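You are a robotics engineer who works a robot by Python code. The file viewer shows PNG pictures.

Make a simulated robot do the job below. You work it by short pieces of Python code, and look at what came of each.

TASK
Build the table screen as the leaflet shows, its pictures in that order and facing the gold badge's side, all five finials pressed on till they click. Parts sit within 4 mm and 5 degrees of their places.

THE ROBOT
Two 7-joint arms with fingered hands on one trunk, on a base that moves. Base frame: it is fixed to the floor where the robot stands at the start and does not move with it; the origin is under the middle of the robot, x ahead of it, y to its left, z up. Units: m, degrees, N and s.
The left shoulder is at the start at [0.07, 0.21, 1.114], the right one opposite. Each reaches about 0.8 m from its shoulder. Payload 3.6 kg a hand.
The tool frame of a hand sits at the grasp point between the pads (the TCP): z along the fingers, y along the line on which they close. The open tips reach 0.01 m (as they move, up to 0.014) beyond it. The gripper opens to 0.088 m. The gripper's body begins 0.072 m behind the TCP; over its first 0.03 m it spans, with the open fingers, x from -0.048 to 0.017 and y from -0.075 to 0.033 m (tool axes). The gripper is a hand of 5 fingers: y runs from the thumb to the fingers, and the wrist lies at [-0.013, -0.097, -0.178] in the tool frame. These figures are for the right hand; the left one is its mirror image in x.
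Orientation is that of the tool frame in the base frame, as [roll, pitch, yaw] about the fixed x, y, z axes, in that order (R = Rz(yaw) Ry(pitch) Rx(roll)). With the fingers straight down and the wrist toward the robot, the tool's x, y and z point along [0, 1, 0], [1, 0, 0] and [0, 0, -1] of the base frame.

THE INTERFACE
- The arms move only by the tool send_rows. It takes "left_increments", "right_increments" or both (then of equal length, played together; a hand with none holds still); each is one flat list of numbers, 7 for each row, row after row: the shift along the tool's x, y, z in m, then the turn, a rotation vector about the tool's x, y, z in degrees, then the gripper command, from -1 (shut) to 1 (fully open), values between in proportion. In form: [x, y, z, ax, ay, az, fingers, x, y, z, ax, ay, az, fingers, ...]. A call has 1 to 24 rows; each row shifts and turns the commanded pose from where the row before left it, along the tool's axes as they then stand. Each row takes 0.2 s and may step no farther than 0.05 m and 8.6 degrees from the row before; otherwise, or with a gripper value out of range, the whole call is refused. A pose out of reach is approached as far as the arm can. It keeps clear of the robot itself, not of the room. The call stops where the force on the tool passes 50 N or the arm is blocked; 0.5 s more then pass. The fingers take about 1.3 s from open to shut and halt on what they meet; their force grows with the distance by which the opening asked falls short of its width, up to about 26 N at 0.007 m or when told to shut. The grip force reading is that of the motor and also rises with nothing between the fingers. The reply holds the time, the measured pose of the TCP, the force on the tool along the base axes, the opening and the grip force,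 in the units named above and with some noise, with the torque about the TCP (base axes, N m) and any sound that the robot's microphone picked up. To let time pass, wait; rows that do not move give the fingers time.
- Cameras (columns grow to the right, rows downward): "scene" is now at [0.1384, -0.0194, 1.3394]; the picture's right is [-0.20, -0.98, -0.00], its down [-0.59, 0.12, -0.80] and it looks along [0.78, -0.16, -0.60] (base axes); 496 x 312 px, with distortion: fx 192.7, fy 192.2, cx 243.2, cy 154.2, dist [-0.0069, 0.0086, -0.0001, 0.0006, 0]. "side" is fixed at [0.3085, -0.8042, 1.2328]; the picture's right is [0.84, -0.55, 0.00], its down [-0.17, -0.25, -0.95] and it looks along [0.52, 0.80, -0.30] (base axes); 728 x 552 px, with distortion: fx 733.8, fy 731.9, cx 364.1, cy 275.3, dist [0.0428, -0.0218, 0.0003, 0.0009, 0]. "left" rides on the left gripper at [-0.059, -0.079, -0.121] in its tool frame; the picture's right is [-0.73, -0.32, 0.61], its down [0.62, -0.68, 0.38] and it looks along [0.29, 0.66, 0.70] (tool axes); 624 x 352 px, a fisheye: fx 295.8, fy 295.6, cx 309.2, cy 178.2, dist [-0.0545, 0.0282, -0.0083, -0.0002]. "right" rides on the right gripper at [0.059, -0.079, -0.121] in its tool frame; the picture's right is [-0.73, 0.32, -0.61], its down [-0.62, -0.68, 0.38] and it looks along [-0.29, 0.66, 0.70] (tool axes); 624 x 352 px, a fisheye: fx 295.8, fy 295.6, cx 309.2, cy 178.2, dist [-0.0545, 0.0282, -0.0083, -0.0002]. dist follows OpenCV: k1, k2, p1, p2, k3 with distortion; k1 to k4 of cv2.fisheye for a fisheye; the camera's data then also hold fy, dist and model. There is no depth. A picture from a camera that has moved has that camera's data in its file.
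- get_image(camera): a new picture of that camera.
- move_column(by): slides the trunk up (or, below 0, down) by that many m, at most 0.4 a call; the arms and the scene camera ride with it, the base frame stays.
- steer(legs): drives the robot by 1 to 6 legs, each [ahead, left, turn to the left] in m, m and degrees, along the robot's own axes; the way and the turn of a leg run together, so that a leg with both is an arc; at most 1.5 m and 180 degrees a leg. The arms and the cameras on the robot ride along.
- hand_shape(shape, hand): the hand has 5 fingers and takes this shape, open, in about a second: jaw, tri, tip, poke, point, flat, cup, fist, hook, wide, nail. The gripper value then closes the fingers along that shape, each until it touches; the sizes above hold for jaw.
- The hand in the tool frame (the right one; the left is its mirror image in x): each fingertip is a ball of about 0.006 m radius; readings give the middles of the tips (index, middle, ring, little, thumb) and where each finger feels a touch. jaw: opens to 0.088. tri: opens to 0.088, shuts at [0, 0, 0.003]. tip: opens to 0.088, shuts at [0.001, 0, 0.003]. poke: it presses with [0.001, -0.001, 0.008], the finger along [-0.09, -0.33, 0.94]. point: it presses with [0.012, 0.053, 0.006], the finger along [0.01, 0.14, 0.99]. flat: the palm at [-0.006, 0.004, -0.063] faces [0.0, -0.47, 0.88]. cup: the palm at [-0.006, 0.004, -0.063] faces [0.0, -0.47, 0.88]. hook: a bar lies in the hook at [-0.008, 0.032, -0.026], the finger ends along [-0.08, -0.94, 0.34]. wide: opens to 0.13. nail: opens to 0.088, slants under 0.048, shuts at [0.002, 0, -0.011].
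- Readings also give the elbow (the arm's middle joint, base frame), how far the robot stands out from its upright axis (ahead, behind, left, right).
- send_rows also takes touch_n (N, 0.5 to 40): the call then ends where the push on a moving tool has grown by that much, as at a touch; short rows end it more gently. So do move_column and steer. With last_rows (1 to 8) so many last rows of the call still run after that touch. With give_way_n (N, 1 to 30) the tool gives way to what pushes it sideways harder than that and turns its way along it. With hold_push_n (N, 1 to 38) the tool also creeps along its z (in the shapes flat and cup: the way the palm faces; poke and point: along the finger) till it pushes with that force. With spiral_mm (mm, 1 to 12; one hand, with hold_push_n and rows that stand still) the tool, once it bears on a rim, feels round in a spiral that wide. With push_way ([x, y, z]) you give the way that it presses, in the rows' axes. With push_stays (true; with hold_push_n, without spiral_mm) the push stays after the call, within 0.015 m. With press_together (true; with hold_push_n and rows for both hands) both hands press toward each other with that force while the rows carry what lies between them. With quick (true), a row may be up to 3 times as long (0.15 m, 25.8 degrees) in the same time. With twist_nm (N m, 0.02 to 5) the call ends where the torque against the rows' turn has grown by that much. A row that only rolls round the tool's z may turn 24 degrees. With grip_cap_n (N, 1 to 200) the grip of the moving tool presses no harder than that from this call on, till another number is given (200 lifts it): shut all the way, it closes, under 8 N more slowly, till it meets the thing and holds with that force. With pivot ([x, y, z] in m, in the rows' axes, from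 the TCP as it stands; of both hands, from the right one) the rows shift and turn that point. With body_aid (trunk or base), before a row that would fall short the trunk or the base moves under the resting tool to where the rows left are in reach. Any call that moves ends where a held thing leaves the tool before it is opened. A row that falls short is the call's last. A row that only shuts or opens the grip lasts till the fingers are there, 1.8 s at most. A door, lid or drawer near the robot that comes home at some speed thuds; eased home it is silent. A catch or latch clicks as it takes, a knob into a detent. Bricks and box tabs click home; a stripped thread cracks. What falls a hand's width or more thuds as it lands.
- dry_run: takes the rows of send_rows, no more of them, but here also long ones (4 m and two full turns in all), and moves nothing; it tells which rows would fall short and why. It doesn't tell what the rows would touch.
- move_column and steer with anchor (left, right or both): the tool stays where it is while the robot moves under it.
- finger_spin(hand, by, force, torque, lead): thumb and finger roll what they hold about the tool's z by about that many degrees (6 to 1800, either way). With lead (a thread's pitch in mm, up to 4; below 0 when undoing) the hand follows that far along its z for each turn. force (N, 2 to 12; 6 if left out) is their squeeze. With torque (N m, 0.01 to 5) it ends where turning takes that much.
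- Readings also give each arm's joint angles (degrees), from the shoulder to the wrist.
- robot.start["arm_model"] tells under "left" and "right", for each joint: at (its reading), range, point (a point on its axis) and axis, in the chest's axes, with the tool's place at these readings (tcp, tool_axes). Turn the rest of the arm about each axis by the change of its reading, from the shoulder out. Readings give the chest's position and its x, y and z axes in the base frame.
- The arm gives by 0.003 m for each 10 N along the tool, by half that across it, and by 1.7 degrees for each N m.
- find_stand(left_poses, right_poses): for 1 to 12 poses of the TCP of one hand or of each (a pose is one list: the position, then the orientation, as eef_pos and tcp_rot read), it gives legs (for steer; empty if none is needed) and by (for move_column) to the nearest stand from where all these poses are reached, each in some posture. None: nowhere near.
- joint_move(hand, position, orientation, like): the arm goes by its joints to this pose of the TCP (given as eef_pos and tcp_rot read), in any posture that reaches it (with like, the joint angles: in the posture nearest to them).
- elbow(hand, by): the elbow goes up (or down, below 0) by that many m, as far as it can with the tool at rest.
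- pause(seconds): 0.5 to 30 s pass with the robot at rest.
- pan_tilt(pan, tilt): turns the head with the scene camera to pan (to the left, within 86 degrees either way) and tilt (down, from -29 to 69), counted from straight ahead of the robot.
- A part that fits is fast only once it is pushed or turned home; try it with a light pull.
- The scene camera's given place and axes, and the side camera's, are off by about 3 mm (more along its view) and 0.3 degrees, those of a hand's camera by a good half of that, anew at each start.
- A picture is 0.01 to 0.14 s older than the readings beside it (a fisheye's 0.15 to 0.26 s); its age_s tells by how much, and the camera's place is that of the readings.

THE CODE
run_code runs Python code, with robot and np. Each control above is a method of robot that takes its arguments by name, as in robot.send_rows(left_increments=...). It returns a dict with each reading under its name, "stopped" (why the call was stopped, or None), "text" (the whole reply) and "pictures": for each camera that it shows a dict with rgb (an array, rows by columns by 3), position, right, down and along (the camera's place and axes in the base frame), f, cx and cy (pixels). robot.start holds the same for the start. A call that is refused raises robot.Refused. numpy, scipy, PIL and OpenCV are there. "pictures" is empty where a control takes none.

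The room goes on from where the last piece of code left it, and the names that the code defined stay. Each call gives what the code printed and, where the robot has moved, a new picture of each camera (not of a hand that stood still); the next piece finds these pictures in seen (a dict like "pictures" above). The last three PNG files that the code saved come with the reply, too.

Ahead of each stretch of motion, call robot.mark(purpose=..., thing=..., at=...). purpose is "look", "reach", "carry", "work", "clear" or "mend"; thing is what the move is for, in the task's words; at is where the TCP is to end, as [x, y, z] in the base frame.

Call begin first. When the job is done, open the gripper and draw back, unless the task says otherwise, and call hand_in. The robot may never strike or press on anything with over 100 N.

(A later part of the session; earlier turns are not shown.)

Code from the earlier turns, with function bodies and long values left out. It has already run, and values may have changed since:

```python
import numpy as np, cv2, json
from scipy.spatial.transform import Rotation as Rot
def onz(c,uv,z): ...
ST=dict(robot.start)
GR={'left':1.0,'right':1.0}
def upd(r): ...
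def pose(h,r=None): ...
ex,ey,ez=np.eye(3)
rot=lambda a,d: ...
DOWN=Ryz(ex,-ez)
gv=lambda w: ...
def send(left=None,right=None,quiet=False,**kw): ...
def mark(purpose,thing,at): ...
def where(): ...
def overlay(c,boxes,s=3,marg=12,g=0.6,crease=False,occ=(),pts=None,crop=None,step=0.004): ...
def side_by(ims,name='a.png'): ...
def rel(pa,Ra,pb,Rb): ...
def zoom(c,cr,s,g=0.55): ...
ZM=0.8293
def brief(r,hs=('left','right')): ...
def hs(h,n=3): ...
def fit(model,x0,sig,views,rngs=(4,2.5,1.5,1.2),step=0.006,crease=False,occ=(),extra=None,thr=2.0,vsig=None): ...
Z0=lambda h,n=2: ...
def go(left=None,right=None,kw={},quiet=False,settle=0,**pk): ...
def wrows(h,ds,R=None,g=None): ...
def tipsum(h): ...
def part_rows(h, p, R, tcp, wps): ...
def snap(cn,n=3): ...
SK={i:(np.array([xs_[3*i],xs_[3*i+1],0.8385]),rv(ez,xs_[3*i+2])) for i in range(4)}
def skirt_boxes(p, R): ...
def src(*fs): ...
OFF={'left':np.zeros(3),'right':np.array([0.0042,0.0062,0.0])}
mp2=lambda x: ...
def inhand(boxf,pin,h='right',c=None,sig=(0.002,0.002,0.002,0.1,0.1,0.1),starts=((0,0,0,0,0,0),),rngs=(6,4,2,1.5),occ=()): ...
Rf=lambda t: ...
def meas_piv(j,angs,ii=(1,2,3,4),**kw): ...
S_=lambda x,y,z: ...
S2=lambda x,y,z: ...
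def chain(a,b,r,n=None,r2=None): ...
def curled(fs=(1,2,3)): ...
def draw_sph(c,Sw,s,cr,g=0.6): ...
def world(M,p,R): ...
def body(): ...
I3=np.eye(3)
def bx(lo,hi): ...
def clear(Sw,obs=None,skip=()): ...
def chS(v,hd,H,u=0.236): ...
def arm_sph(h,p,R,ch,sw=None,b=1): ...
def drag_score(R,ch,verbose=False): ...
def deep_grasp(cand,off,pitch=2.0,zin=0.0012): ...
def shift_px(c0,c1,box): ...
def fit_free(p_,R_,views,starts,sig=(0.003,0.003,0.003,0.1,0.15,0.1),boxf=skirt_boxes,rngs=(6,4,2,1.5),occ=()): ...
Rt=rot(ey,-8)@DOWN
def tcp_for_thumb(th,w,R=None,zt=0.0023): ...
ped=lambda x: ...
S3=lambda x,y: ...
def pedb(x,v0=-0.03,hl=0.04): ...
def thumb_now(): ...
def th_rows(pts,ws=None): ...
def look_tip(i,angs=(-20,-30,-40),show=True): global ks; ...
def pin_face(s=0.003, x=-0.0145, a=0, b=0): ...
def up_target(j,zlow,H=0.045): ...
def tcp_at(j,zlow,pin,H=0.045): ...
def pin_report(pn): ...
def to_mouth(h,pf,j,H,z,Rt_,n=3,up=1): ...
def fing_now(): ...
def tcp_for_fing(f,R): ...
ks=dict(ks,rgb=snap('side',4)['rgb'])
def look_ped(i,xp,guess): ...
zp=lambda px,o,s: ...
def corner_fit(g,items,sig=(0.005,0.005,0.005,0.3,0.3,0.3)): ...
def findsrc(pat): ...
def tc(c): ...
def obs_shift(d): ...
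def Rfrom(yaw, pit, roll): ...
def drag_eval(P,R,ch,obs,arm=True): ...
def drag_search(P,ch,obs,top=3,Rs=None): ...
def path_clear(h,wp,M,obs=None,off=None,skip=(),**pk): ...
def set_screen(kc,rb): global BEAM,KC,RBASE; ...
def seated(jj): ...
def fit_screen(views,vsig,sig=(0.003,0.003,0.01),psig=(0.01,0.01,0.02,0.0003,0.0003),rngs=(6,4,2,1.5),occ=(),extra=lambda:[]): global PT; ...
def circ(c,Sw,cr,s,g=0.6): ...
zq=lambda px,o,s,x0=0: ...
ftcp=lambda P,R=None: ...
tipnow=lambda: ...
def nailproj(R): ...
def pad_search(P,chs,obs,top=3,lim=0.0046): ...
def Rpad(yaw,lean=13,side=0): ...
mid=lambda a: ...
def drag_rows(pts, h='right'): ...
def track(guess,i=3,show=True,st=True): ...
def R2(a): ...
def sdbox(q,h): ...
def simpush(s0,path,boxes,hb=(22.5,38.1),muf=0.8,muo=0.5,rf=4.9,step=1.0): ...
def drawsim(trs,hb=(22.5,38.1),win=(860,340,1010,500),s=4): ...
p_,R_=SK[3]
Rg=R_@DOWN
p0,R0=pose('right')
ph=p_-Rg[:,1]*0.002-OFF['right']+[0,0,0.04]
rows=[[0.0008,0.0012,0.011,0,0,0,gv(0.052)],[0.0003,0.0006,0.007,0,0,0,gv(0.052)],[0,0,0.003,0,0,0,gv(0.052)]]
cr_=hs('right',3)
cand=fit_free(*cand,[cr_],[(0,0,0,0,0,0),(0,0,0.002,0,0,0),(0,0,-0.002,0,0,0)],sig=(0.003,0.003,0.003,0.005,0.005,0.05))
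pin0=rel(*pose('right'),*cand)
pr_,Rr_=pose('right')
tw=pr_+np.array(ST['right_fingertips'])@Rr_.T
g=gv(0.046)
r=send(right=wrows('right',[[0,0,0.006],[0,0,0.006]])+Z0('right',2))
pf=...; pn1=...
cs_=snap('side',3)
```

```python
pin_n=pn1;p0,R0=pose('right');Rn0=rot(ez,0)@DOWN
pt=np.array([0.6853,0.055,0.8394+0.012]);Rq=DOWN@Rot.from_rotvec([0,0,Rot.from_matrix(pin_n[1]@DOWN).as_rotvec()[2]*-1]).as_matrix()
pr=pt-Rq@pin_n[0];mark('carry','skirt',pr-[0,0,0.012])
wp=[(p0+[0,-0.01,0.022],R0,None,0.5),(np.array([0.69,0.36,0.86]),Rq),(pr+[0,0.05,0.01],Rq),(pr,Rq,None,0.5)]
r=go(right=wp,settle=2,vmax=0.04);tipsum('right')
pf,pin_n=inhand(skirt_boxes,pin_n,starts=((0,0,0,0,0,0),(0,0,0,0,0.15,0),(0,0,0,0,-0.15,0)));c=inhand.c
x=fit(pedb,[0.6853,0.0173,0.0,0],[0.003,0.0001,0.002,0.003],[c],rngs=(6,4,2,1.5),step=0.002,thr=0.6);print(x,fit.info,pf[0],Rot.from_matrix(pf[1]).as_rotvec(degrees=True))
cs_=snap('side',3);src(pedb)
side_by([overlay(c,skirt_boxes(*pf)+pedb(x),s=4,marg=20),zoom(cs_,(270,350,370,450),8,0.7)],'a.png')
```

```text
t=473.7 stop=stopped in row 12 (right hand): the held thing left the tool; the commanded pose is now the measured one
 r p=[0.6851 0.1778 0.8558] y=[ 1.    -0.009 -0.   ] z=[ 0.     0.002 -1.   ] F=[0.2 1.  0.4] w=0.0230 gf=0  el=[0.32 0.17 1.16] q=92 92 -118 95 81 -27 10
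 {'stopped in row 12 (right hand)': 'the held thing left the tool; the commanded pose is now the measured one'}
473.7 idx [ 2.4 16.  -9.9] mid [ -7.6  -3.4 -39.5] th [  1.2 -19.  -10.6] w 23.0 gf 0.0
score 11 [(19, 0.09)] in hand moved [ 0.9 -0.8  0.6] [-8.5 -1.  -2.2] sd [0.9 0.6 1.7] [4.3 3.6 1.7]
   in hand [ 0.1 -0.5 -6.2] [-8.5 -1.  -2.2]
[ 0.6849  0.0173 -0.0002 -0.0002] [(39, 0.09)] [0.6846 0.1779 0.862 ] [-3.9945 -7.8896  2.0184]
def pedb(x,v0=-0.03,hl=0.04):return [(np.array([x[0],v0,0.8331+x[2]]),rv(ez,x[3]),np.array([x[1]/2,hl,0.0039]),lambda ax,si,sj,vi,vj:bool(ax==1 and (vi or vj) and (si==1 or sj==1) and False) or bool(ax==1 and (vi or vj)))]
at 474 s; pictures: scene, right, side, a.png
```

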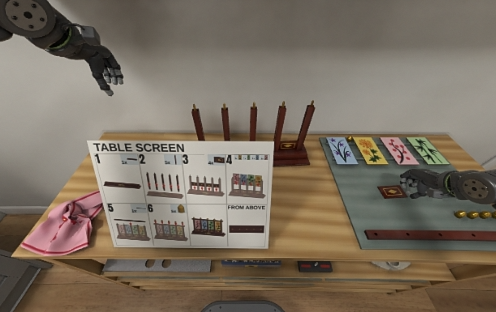

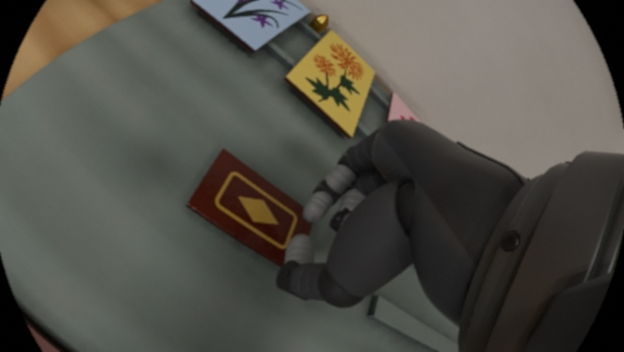

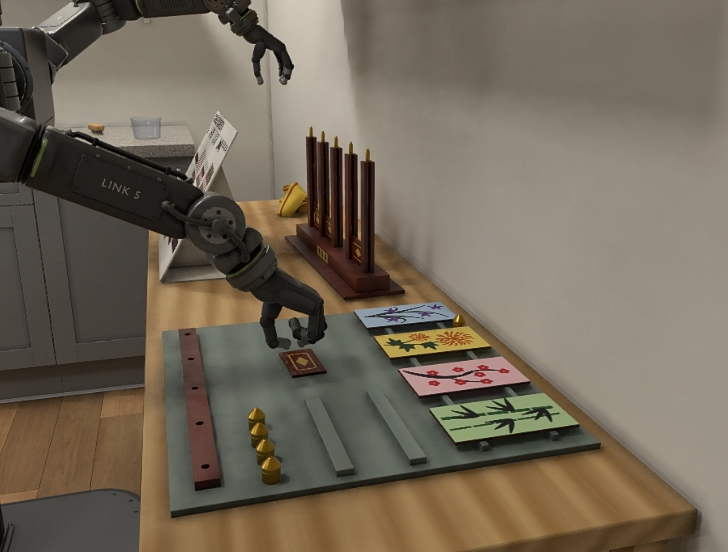

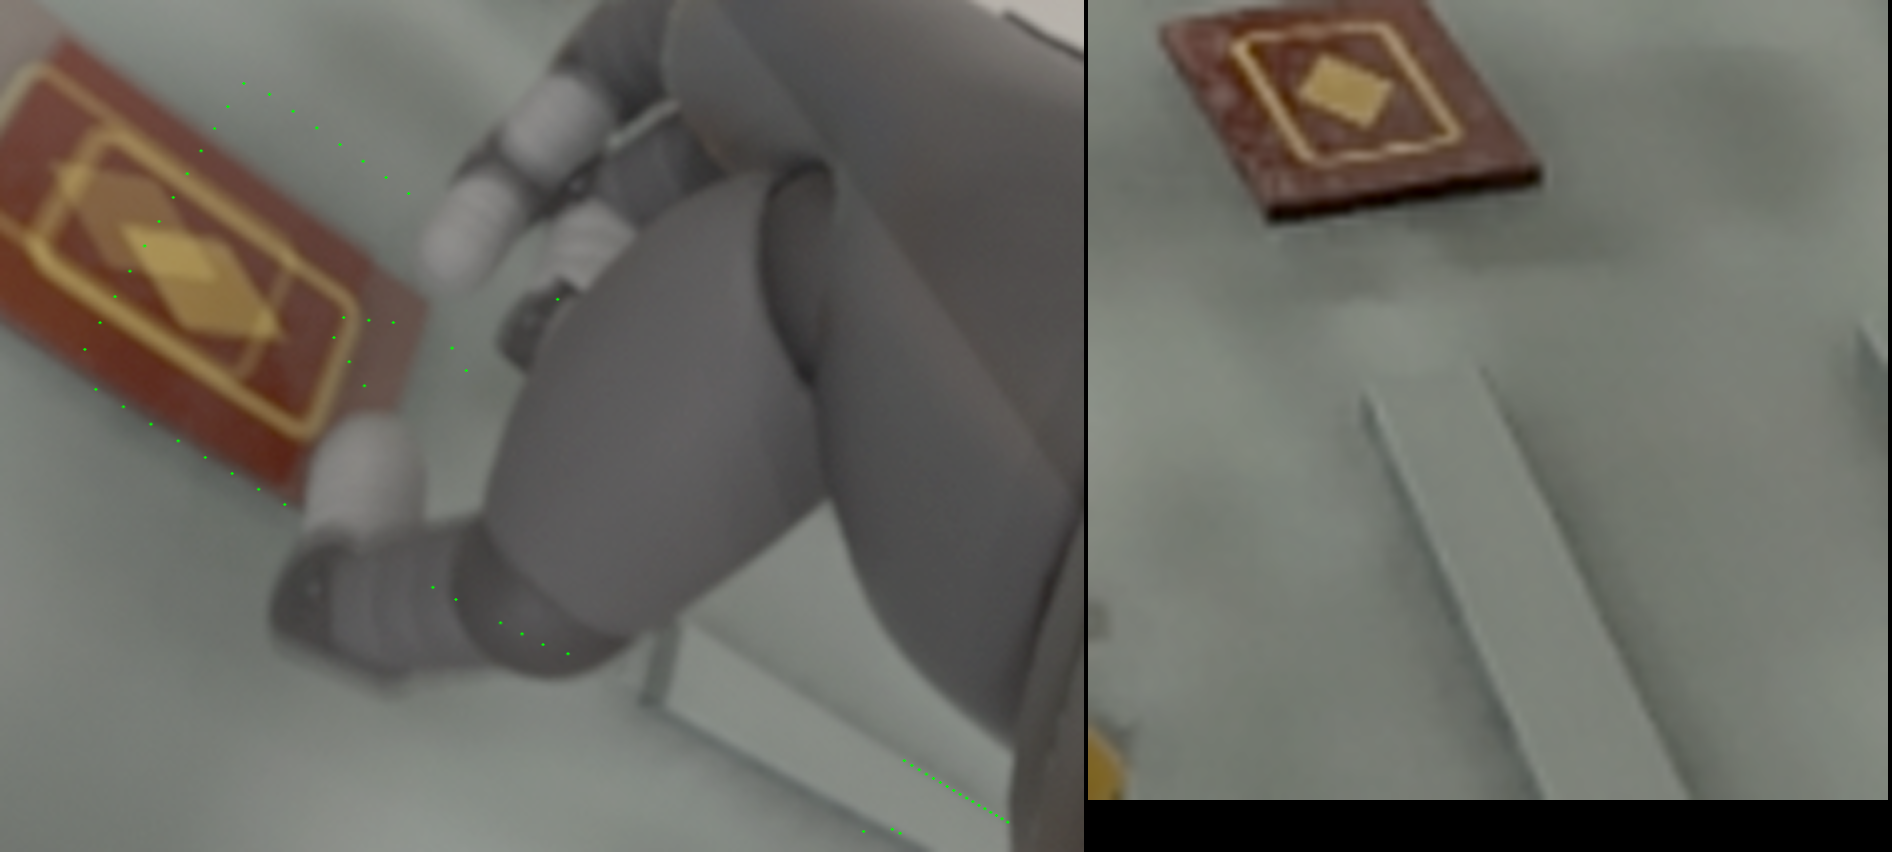

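```python
cr_=hs('right',3);cs_=snap('side',3);ks=dict(ks,rgb=cs_['rgb']);ks.pop('lin',None)
g=onz(cr_,(257,210),0.8325);print(g)
cand=fit_free(np.array([g[0],g[1],0.8308]),I3,[cr_],[(a,b,0,0,0,0) for a in (-0.002,0.002) for b in (-0.003,0.003)],sig=(0.004,0.004,0.002,0.003,0.003,0.1))
Rg=cand[1]@DOWN;pg=cand[0]+Rg[:,1]*0.0+[0,0,0.012];mark('mend','skirt',pg-[0,0,0.018])
p0,R0=pose('right')
r=go(right=[(p0*0.4+pg*0.6+[0,0,0.004],Rg,gv(0.052),0.4),(pg,Rg,gv(0.052),0.4)],settle=4);tipsum('right')
c=hs('right',3);cand=fit_free(*cand,[c],[(0,0,0,0,0,0),(0,0,0.002,0,0,0),(0,0,-0.002,0,0,0)],sig=(0.003,0.003,0.002,0.003,0.003,0.05))
pin0=rel(*pose('right'),*cand);print(pin0[0]*1000,Rot.from_matrix(pin0[1]@DOWN).as_rotvec(degrees=True))
x=fit(lambda x:pedb(x,0.04,0.05),[0.6853,0.0173,cand[0][2]-0.8308,0],[0.003,0.0001,0.0005,0.003],[c],rngs=(6,4,2,1.5),step=0.002,thr=0.6);print(x,fit.info)
side_by([overlay(c,skirt_boxes(*cand)+pedb(x,0.04,0.05),s=4,marg=20)],'a.png')
```

```text
[0.696  0.1997 0.8325]
score 74 [(82, 0.08)] [0.6957 0.1993 0.8312] [ 0.  -0.   3.4]
t=476.2 stop=None
 r p=[0.6933 0.2006 0.843 ] y=[ 0.998  0.058 -0.   ] z=[-0.     0.007 -1.   ] F=[ 0.3 -1.   0.1] w=0.0508 gf=0  el=[0.34 0.18 1.16] q=90 88 -119 95 81 -25 9
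 {'right_mean force': [0.03, 0.05, 0.38]}
476.2 idx [ 0.3 31.9 -7.6] mid [ -7.5  -2.9 -38.5] th [ -0.3 -32.9  -9.6] w 50.8 gf 0.0
score 62 [(69, 0.08)] [0.6942 0.1999 0.8312] [ 0.  -0.1  3.4]
[-0.882   0.8418 11.7997] [-0.0821 -0.3589 -0.068 ]
[ 0.6826  0.0173  0.0003 -0.0005] [(27, 0.05)]
at 476 s; pictures: scene, right, side, a.png
```

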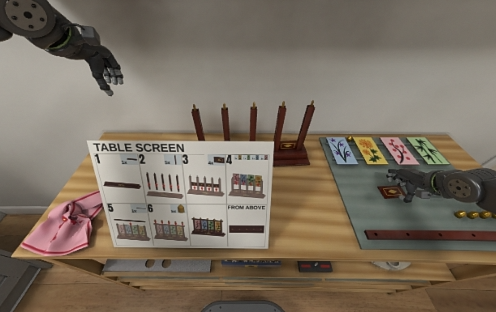

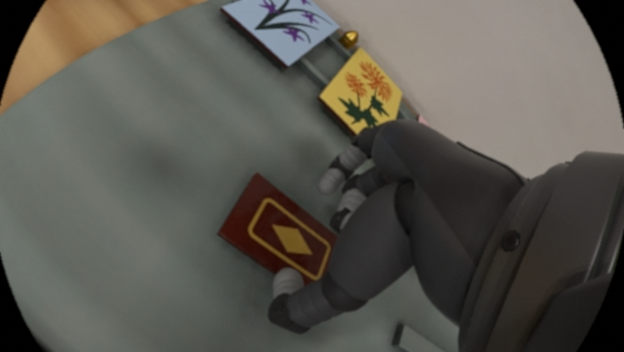

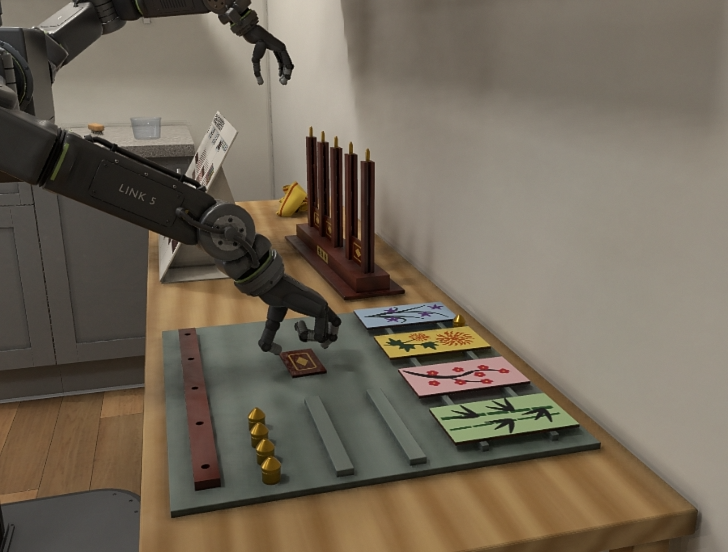

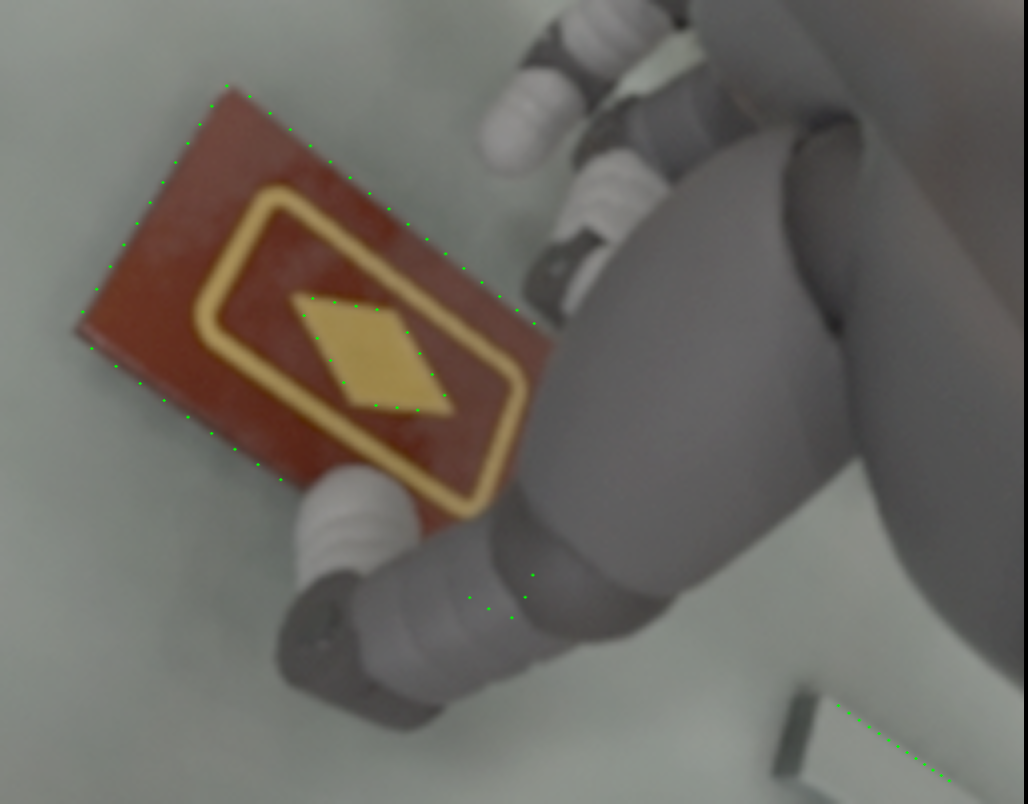

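```python
g=gv(0.052)
r=send(right=[[-0.0006,0.0006,0.009,0,0,0,g],[0,0,0.005,0,0,0,g]],quiet=True)
r=send(right=Z0('right',4)+[[0,0,0,0,0,0,gv(0.046)]]*8,hold_push_n=4,grip_cap_n=5);tipsum('right')
r=send(right=[[0,0,0,0,0,0,-1]],hold_push_n=4,grip_cap_n=5);tipsum('right')
p0,R0=pose('right');pt=np.array([0.6850,0.055,p0[2]+0.0088]);mark('carry','skirt',pt)
d=pt-p0;up=np.array([0,0,0.017])
rows=part_rows('right',p0,R0,(p0,R0),[(p0+[0,0,0.008],R0,1),(p0+d*[0.15,0.12,0]+up,R0,1),(p0+d*[0.9,0.75,0]+up,DOWN,2),(p0+d*[1,0.96,0]+[0,0,0.0145],DOWN,1),(pt,DOWN,1)])
r=send(right=rows+Z0('right',2));tipsum('right')
c=hs('right',3);p1,R1=pose('right')
x=fit(pedb,[0.685,0.0173,0.0003,0],[0.003,0.0001,0.0005,0.003],[c],rngs=(6,4,2,1.5),step=0.002,thr=0.6)
cand=fit_free(np.array([p1[0],p1[1],ZM+x[2]+0.0092]),I3,[c],[(a,0,0,0,0,0) for a in (-0.002,0,0.002)],sig=(0.003,0.003,0.001,0.02,0.02,0.1));print(x,'over rest',(cand[0][0]-x[0])*1000,rel(p1,R1,*cand)[0]*1000)
cs_=snap('side',3)
side_by([overlay(c,skirt_boxes(*cand)+pedb(x),s=3,marg=20),zoom(cs_,(270,350,370,450),8,0.7)],'a.png')
```

```text
t=480.5 stop=None
 r p=[0.697  0.2008 0.8239] y=[0.998 0.056 0.002] z=[ 0.001  0.007 -1.   ] F=[0.1 0.  3.1] w=0.0423 gf=1 x---x el=[0.35 0.18 1.16] q=87 86 -120 93 81 -20 10
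 {'right_mean force': [-0.14, -0.26, 1.66]}
480.5 idx [  1.1  26.9 -10.8] mid [ -7.   -2.8 -40.7] th [  0.6 -27.4 -12.5] w 42.3 gf 0.6
t=481.3 stop=None
 r p=[0.6971 0.2005 0.8242] y=[0.998 0.056 0.002] z=[ 0.001  0.007 -1.   ] F=[ 0.8 -1.1  5.3] w=0.0411 gf=5 x---x el=[0.35 0.18 1.16] q=87 86 -120 93 81 -20 10
481.3 idx [  0.7  26.1 -11.2] mid [ -6.9  -3.1 -45.4] th [  1.  -26.  -12.2] w 41.1 gf 5.3
t=483.1 stop=None
 r p=[0.6851 0.0552 0.8328] y=[1.    0.005 0.003] z=[ 0.004 -0.005 -1.   ] F=[0.8 2.2 3.7] w=0.0401 gf=5 x---x el=[0.37 0.18 1.15] q=77 82 -112 60 140 -30 -51
 {'right_mean force': [0.03, 0.24, 2.89]}
483.1 idx [  0.7  26.1 -11.2] mid [ -6.8  -0.9 -47.3] th [  1.  -26.4 -10.9] w 40.1 gf 5.1
score 38 [(51, 0.1)] [0.6864 0.0542 0.8386] [ 0.4 -0.2 -0.2]
[ 0.6843  0.0173  0.0002 -0.0008] over rest 2.1315823928066413 [-1.0746  1.2682 -5.7982]
at 483 s; pictures: scene, right, side, a.png
```

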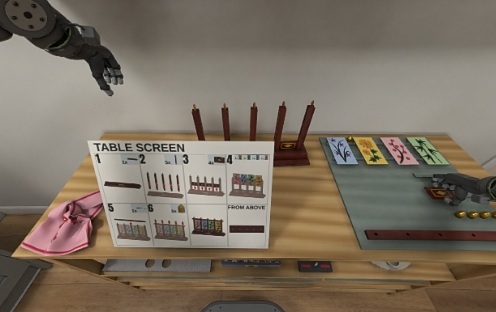

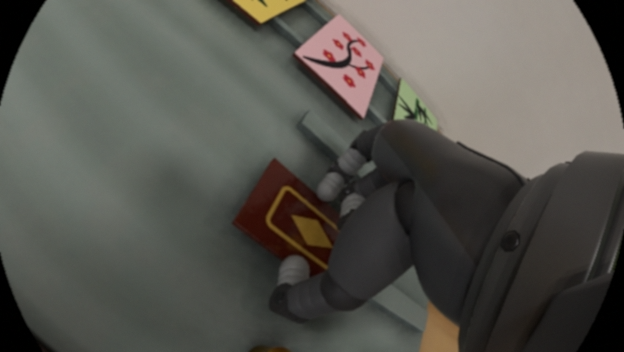

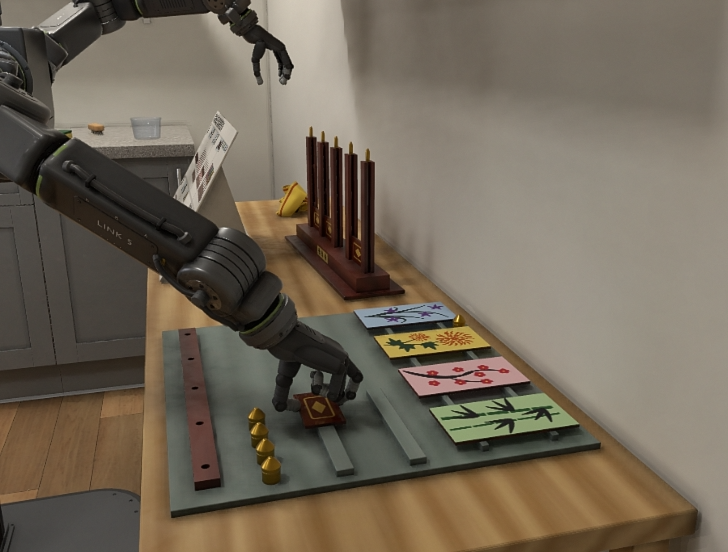

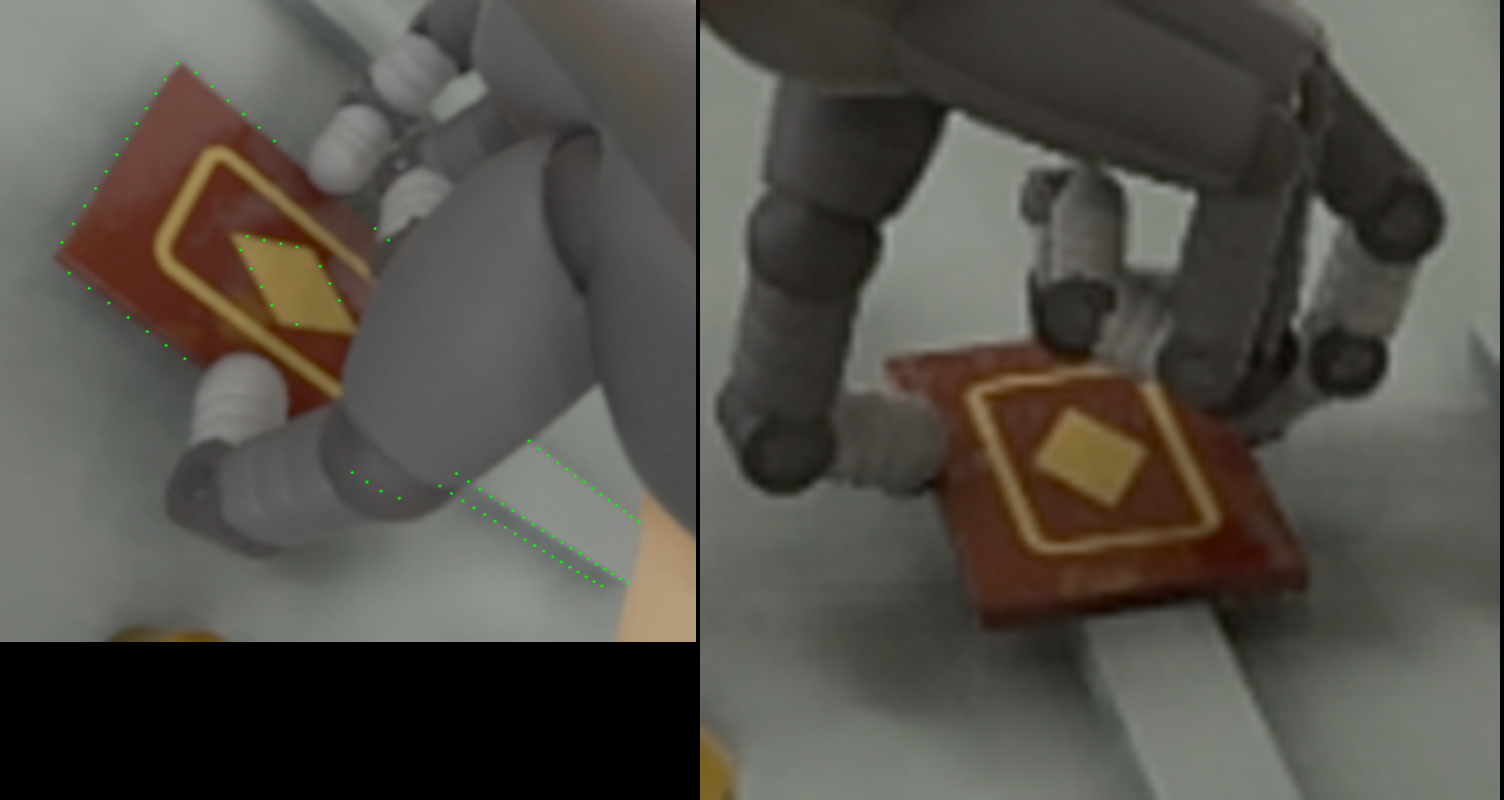

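```python
r=send(right=wrows('right',[[-0.0005,0,0.0009],[-0.0015,0,0]])+Z0('right',1)+[[0,0,0,0,0,0,gv(0.056)]],quiet=True);tipsum('right')
r=send(right=wrows('right',[[0,0.003,0.014],[0.006,0.012,0.022]]),quiet=True)
r=upd(robot.hand_shape(shape='tri',hand='right'));GR['right']=1.0
p0,R0=pose('right');mark('reach','skirt',(0.6969,0.0713,0.8606))
r=go(right=[(np.array([0.696,0.0697,0.8625]),Rt,gv(0.046),0.4)],settle=4,kw=dict(grip_cap_n=6));tipsum('right')
SK[3]=(np.array([0.6845,0.0542,0.8386]),I3)
c,x,cand=look_ped(3,x,0.0);print(x)
side_by([overlay(c,skirt_boxes(*cand)+pedb(x),s=4,marg=20)],'a.png')
```

```text
485.3 idx [ 0.9 34.6 -5.9] mid [ -6.7  -2.3 -40. ] th [ -0.4 -34.2  -7.6] w 56.2 gf 0.1
t=488.9 stop=None
 r p=[0.6939 0.071  0.8619] y=[0.991 0.004 0.137] z=[ 0.137 -0.003 -0.991] F=[ 0.1 -0.4  0.1] w=0.0541 gf=0  el=[0.34 0.18 1.16] q=80 88 -110 71 139 -23 -51
 {'right_mean force': [0.13, 0.14, 0.03]}
488.9 idx [ 7.9 29.6  3.9] mid [-7.3 29.2  4.5] th [  0.1 -34.2   2.5] w 54.1 gf 0.1
score 44 [(59, 0.08)] [0.684  0.0537 0.8387] [ 0.1 -0.2 -0.5]
centre over rest 0.4 fingers [39.6 17.6 23.1] thumb [-23.6  17.2  16. ]
[ 0.6837  0.0173  0.0001 -0.0009]
at 489 s; pictures: scene, right, side, a.png
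```

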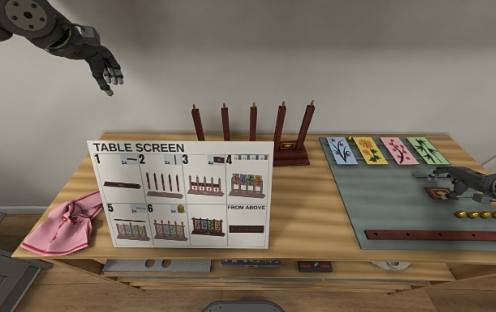

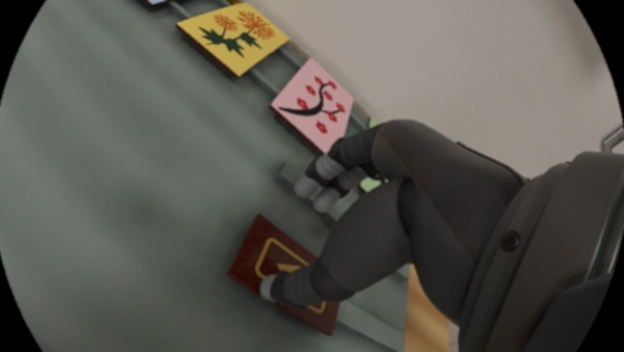

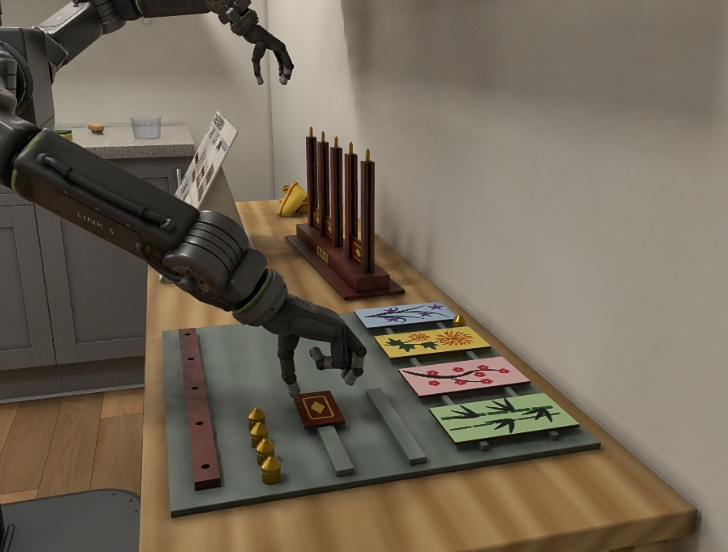

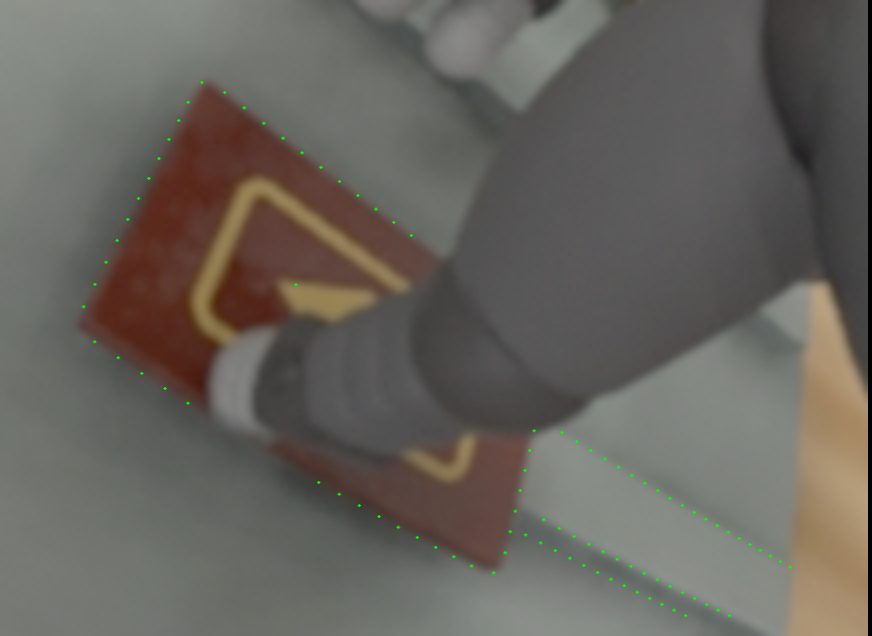

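```python
PIV=np.array([x[0]-0.0087,cand[0][1]+0.0155,cand[0][2]-0.0092])
r=send(right=th_rows([(-10,24),(-9,23)],[0.046,0.046])+[[0,0,0,0,0,0,gv(0.046)]]*2,grip_cap_n=9);print(((thumb_now()-PIV)*1000).round(1))
if abs(ST['right_gripper_width']-0.046)<0.002:
    mark('work','skirt',pose('right')[0]+[0,0,-0.013])
    r=send(right=th_rows([(-8.2,20),(-9,15.8),(-10.8,13),(-12.2,10.8)])+Z0('right',2),touch_n=3)
    print(((thumb_now()-PIV)*1000).round(1))
c=look_tip(3)
```

```text
t=490.6 stop=None
 r p=[0.6976 0.0694 0.8602] y=[0.991 0.004 0.137] z=[ 0.137 -0.003 -0.991] F=[-0.1  0.6 -0.1] w=0.0463 gf=0  el=[0.35 0.17 1.16] q=80 88 -110 70 141 -23 -52
 {'right_mean force': [-0.06, 0.22, -0.25]}
[-6.9  0.9 24. ]
t=492.2 stop=None
 r p=[0.6924 0.0683 0.846 ] y=[0.991 0.004 0.137] z=[ 0.137 -0.003 -0.991] F=[-0.6 -0.5  0.7] w=0.0463 gf=0  el=[0.35 0.17 1.16] q=77 87 -110 69 148 -22 -59
 {'right_mean force': [0.01, 0.29, 0.04]}
[-12.1  -0.2   9.8]
at 492 s; pictures: scene, right, side, a.png
```

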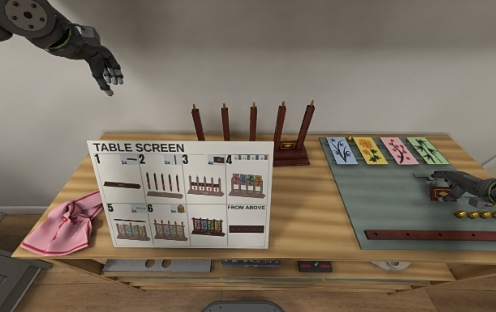

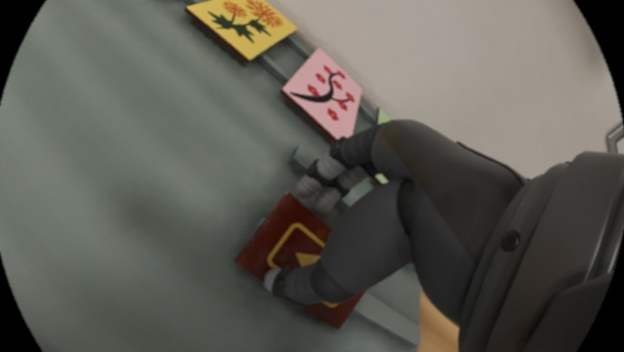

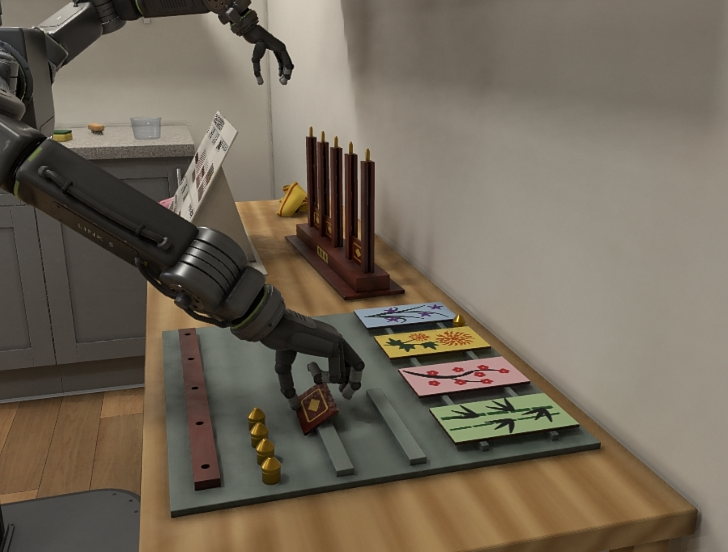

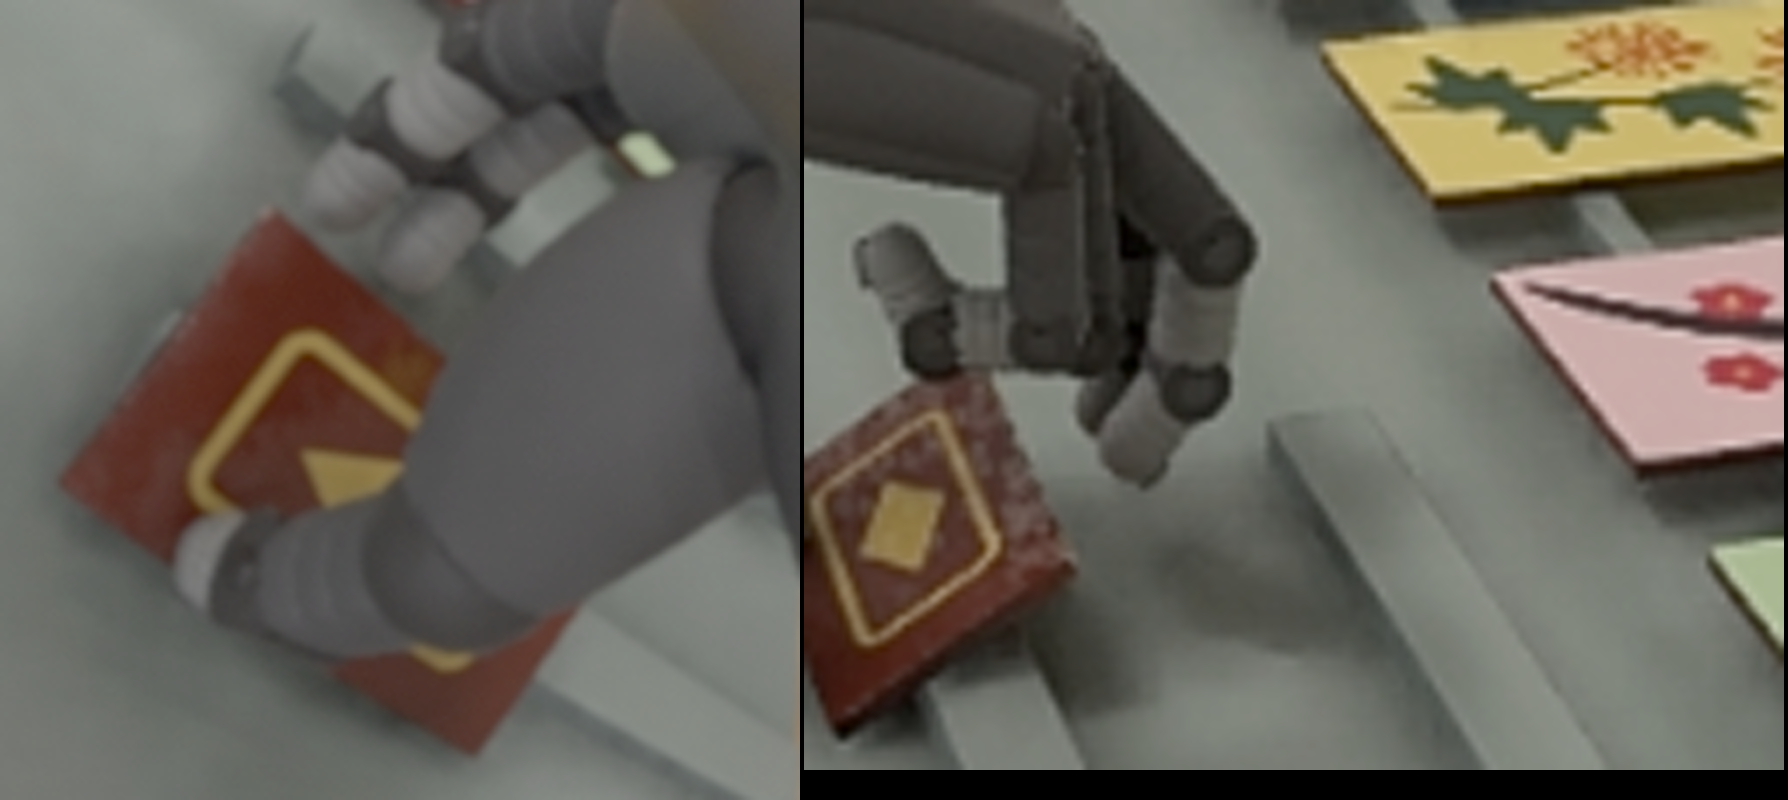

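```python
mark('reach','skirt',pose('right')[0]+[-0.015,0,0.003])
r=send(right=th_rows([(-14.5,10.4),(-14.5,10.6),(-14.2,11),(-14,11.5),(-14,12.8)],[.040,.035,.030,.025,.020])+[[0,0,0,0,0,0,gv(0.020)]]*2,touch_n=4,grip_cap_n=9)
print(((thumb_now()-PIV)*1000).round(1),((fing_now()-PIV)*1000).round(1))
c=look_tip(3)
```

```text
t=494.2 stop=None
 r p=[0.6777 0.0706 0.8479] y=[0.991 0.004 0.137] z=[ 0.137 -0.003 -0.991] F=[-0.1  0.3  2.4] w=0.0167 gf=2 x---x el=[0.33 0.18 1.16] q=76 90 -110 72 146 -21 -58
 {'right_mean force': [-0.43, 0.19, 1.21]}
[-6.3  2.2 16.7] [14.3  1.3 18.1]
at 494 s; pictures: scene, right, side, a.png
```

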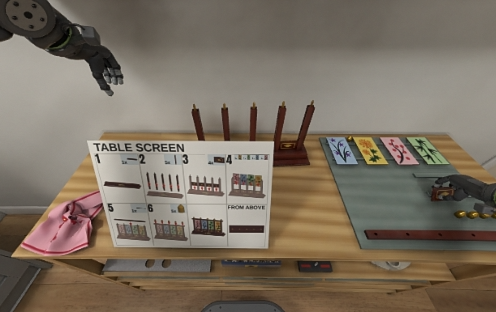

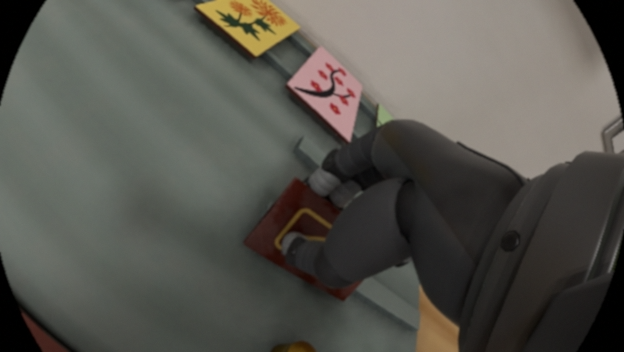

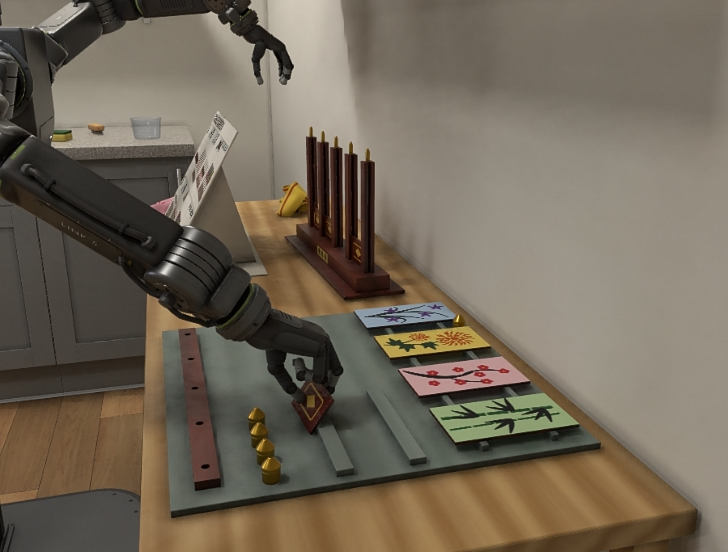

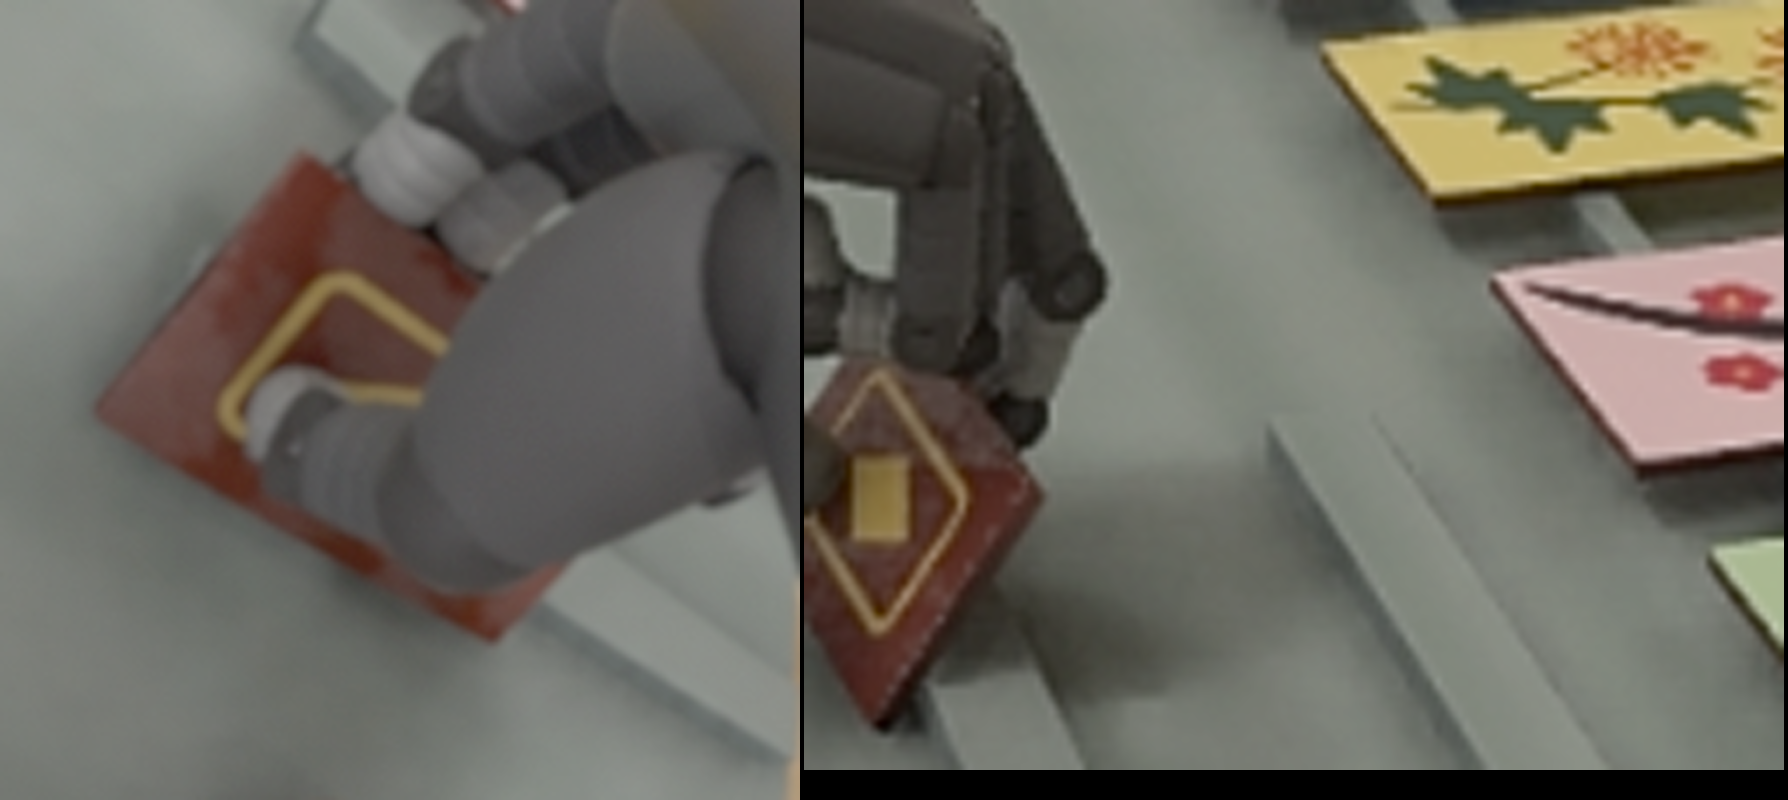

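```python
mark('carry','skirt',pose('right')[0]+[-0.004,0,0.028])
r=send(right=wrows('right',[[-.001,0,.002],[-.002,0,.004],[-.001,0,.006],[0,0,.008],[0,0,.008]],g=-1)+[[0,0,0,0,0,0,-1]]*4,grip_cap_n=6)
c=look_tip(3);tipsum('right')
```

```text
t=496.5 stop=None
 r p=[0.6737 0.0697 0.8749] y=[0.991 0.004 0.137] z=[ 0.137 -0.003 -0.991] F=[ 0.7  0.2 -0.1] w=0.0056 gf=6 xx--x el=[0.31 0.17 1.16] q=78 93 -106 75 134 -24 -48
 {'right_mean force': [0.14, -0.5, 0.13]}
496.5 idx [6.9 6.8 2.3] mid [-7.4  8.4  3.3] th [ 0.4 -5.9  1.4] w 5.6 gf 6.0
at 497 s; pictures: scene, right, side, a.png
```

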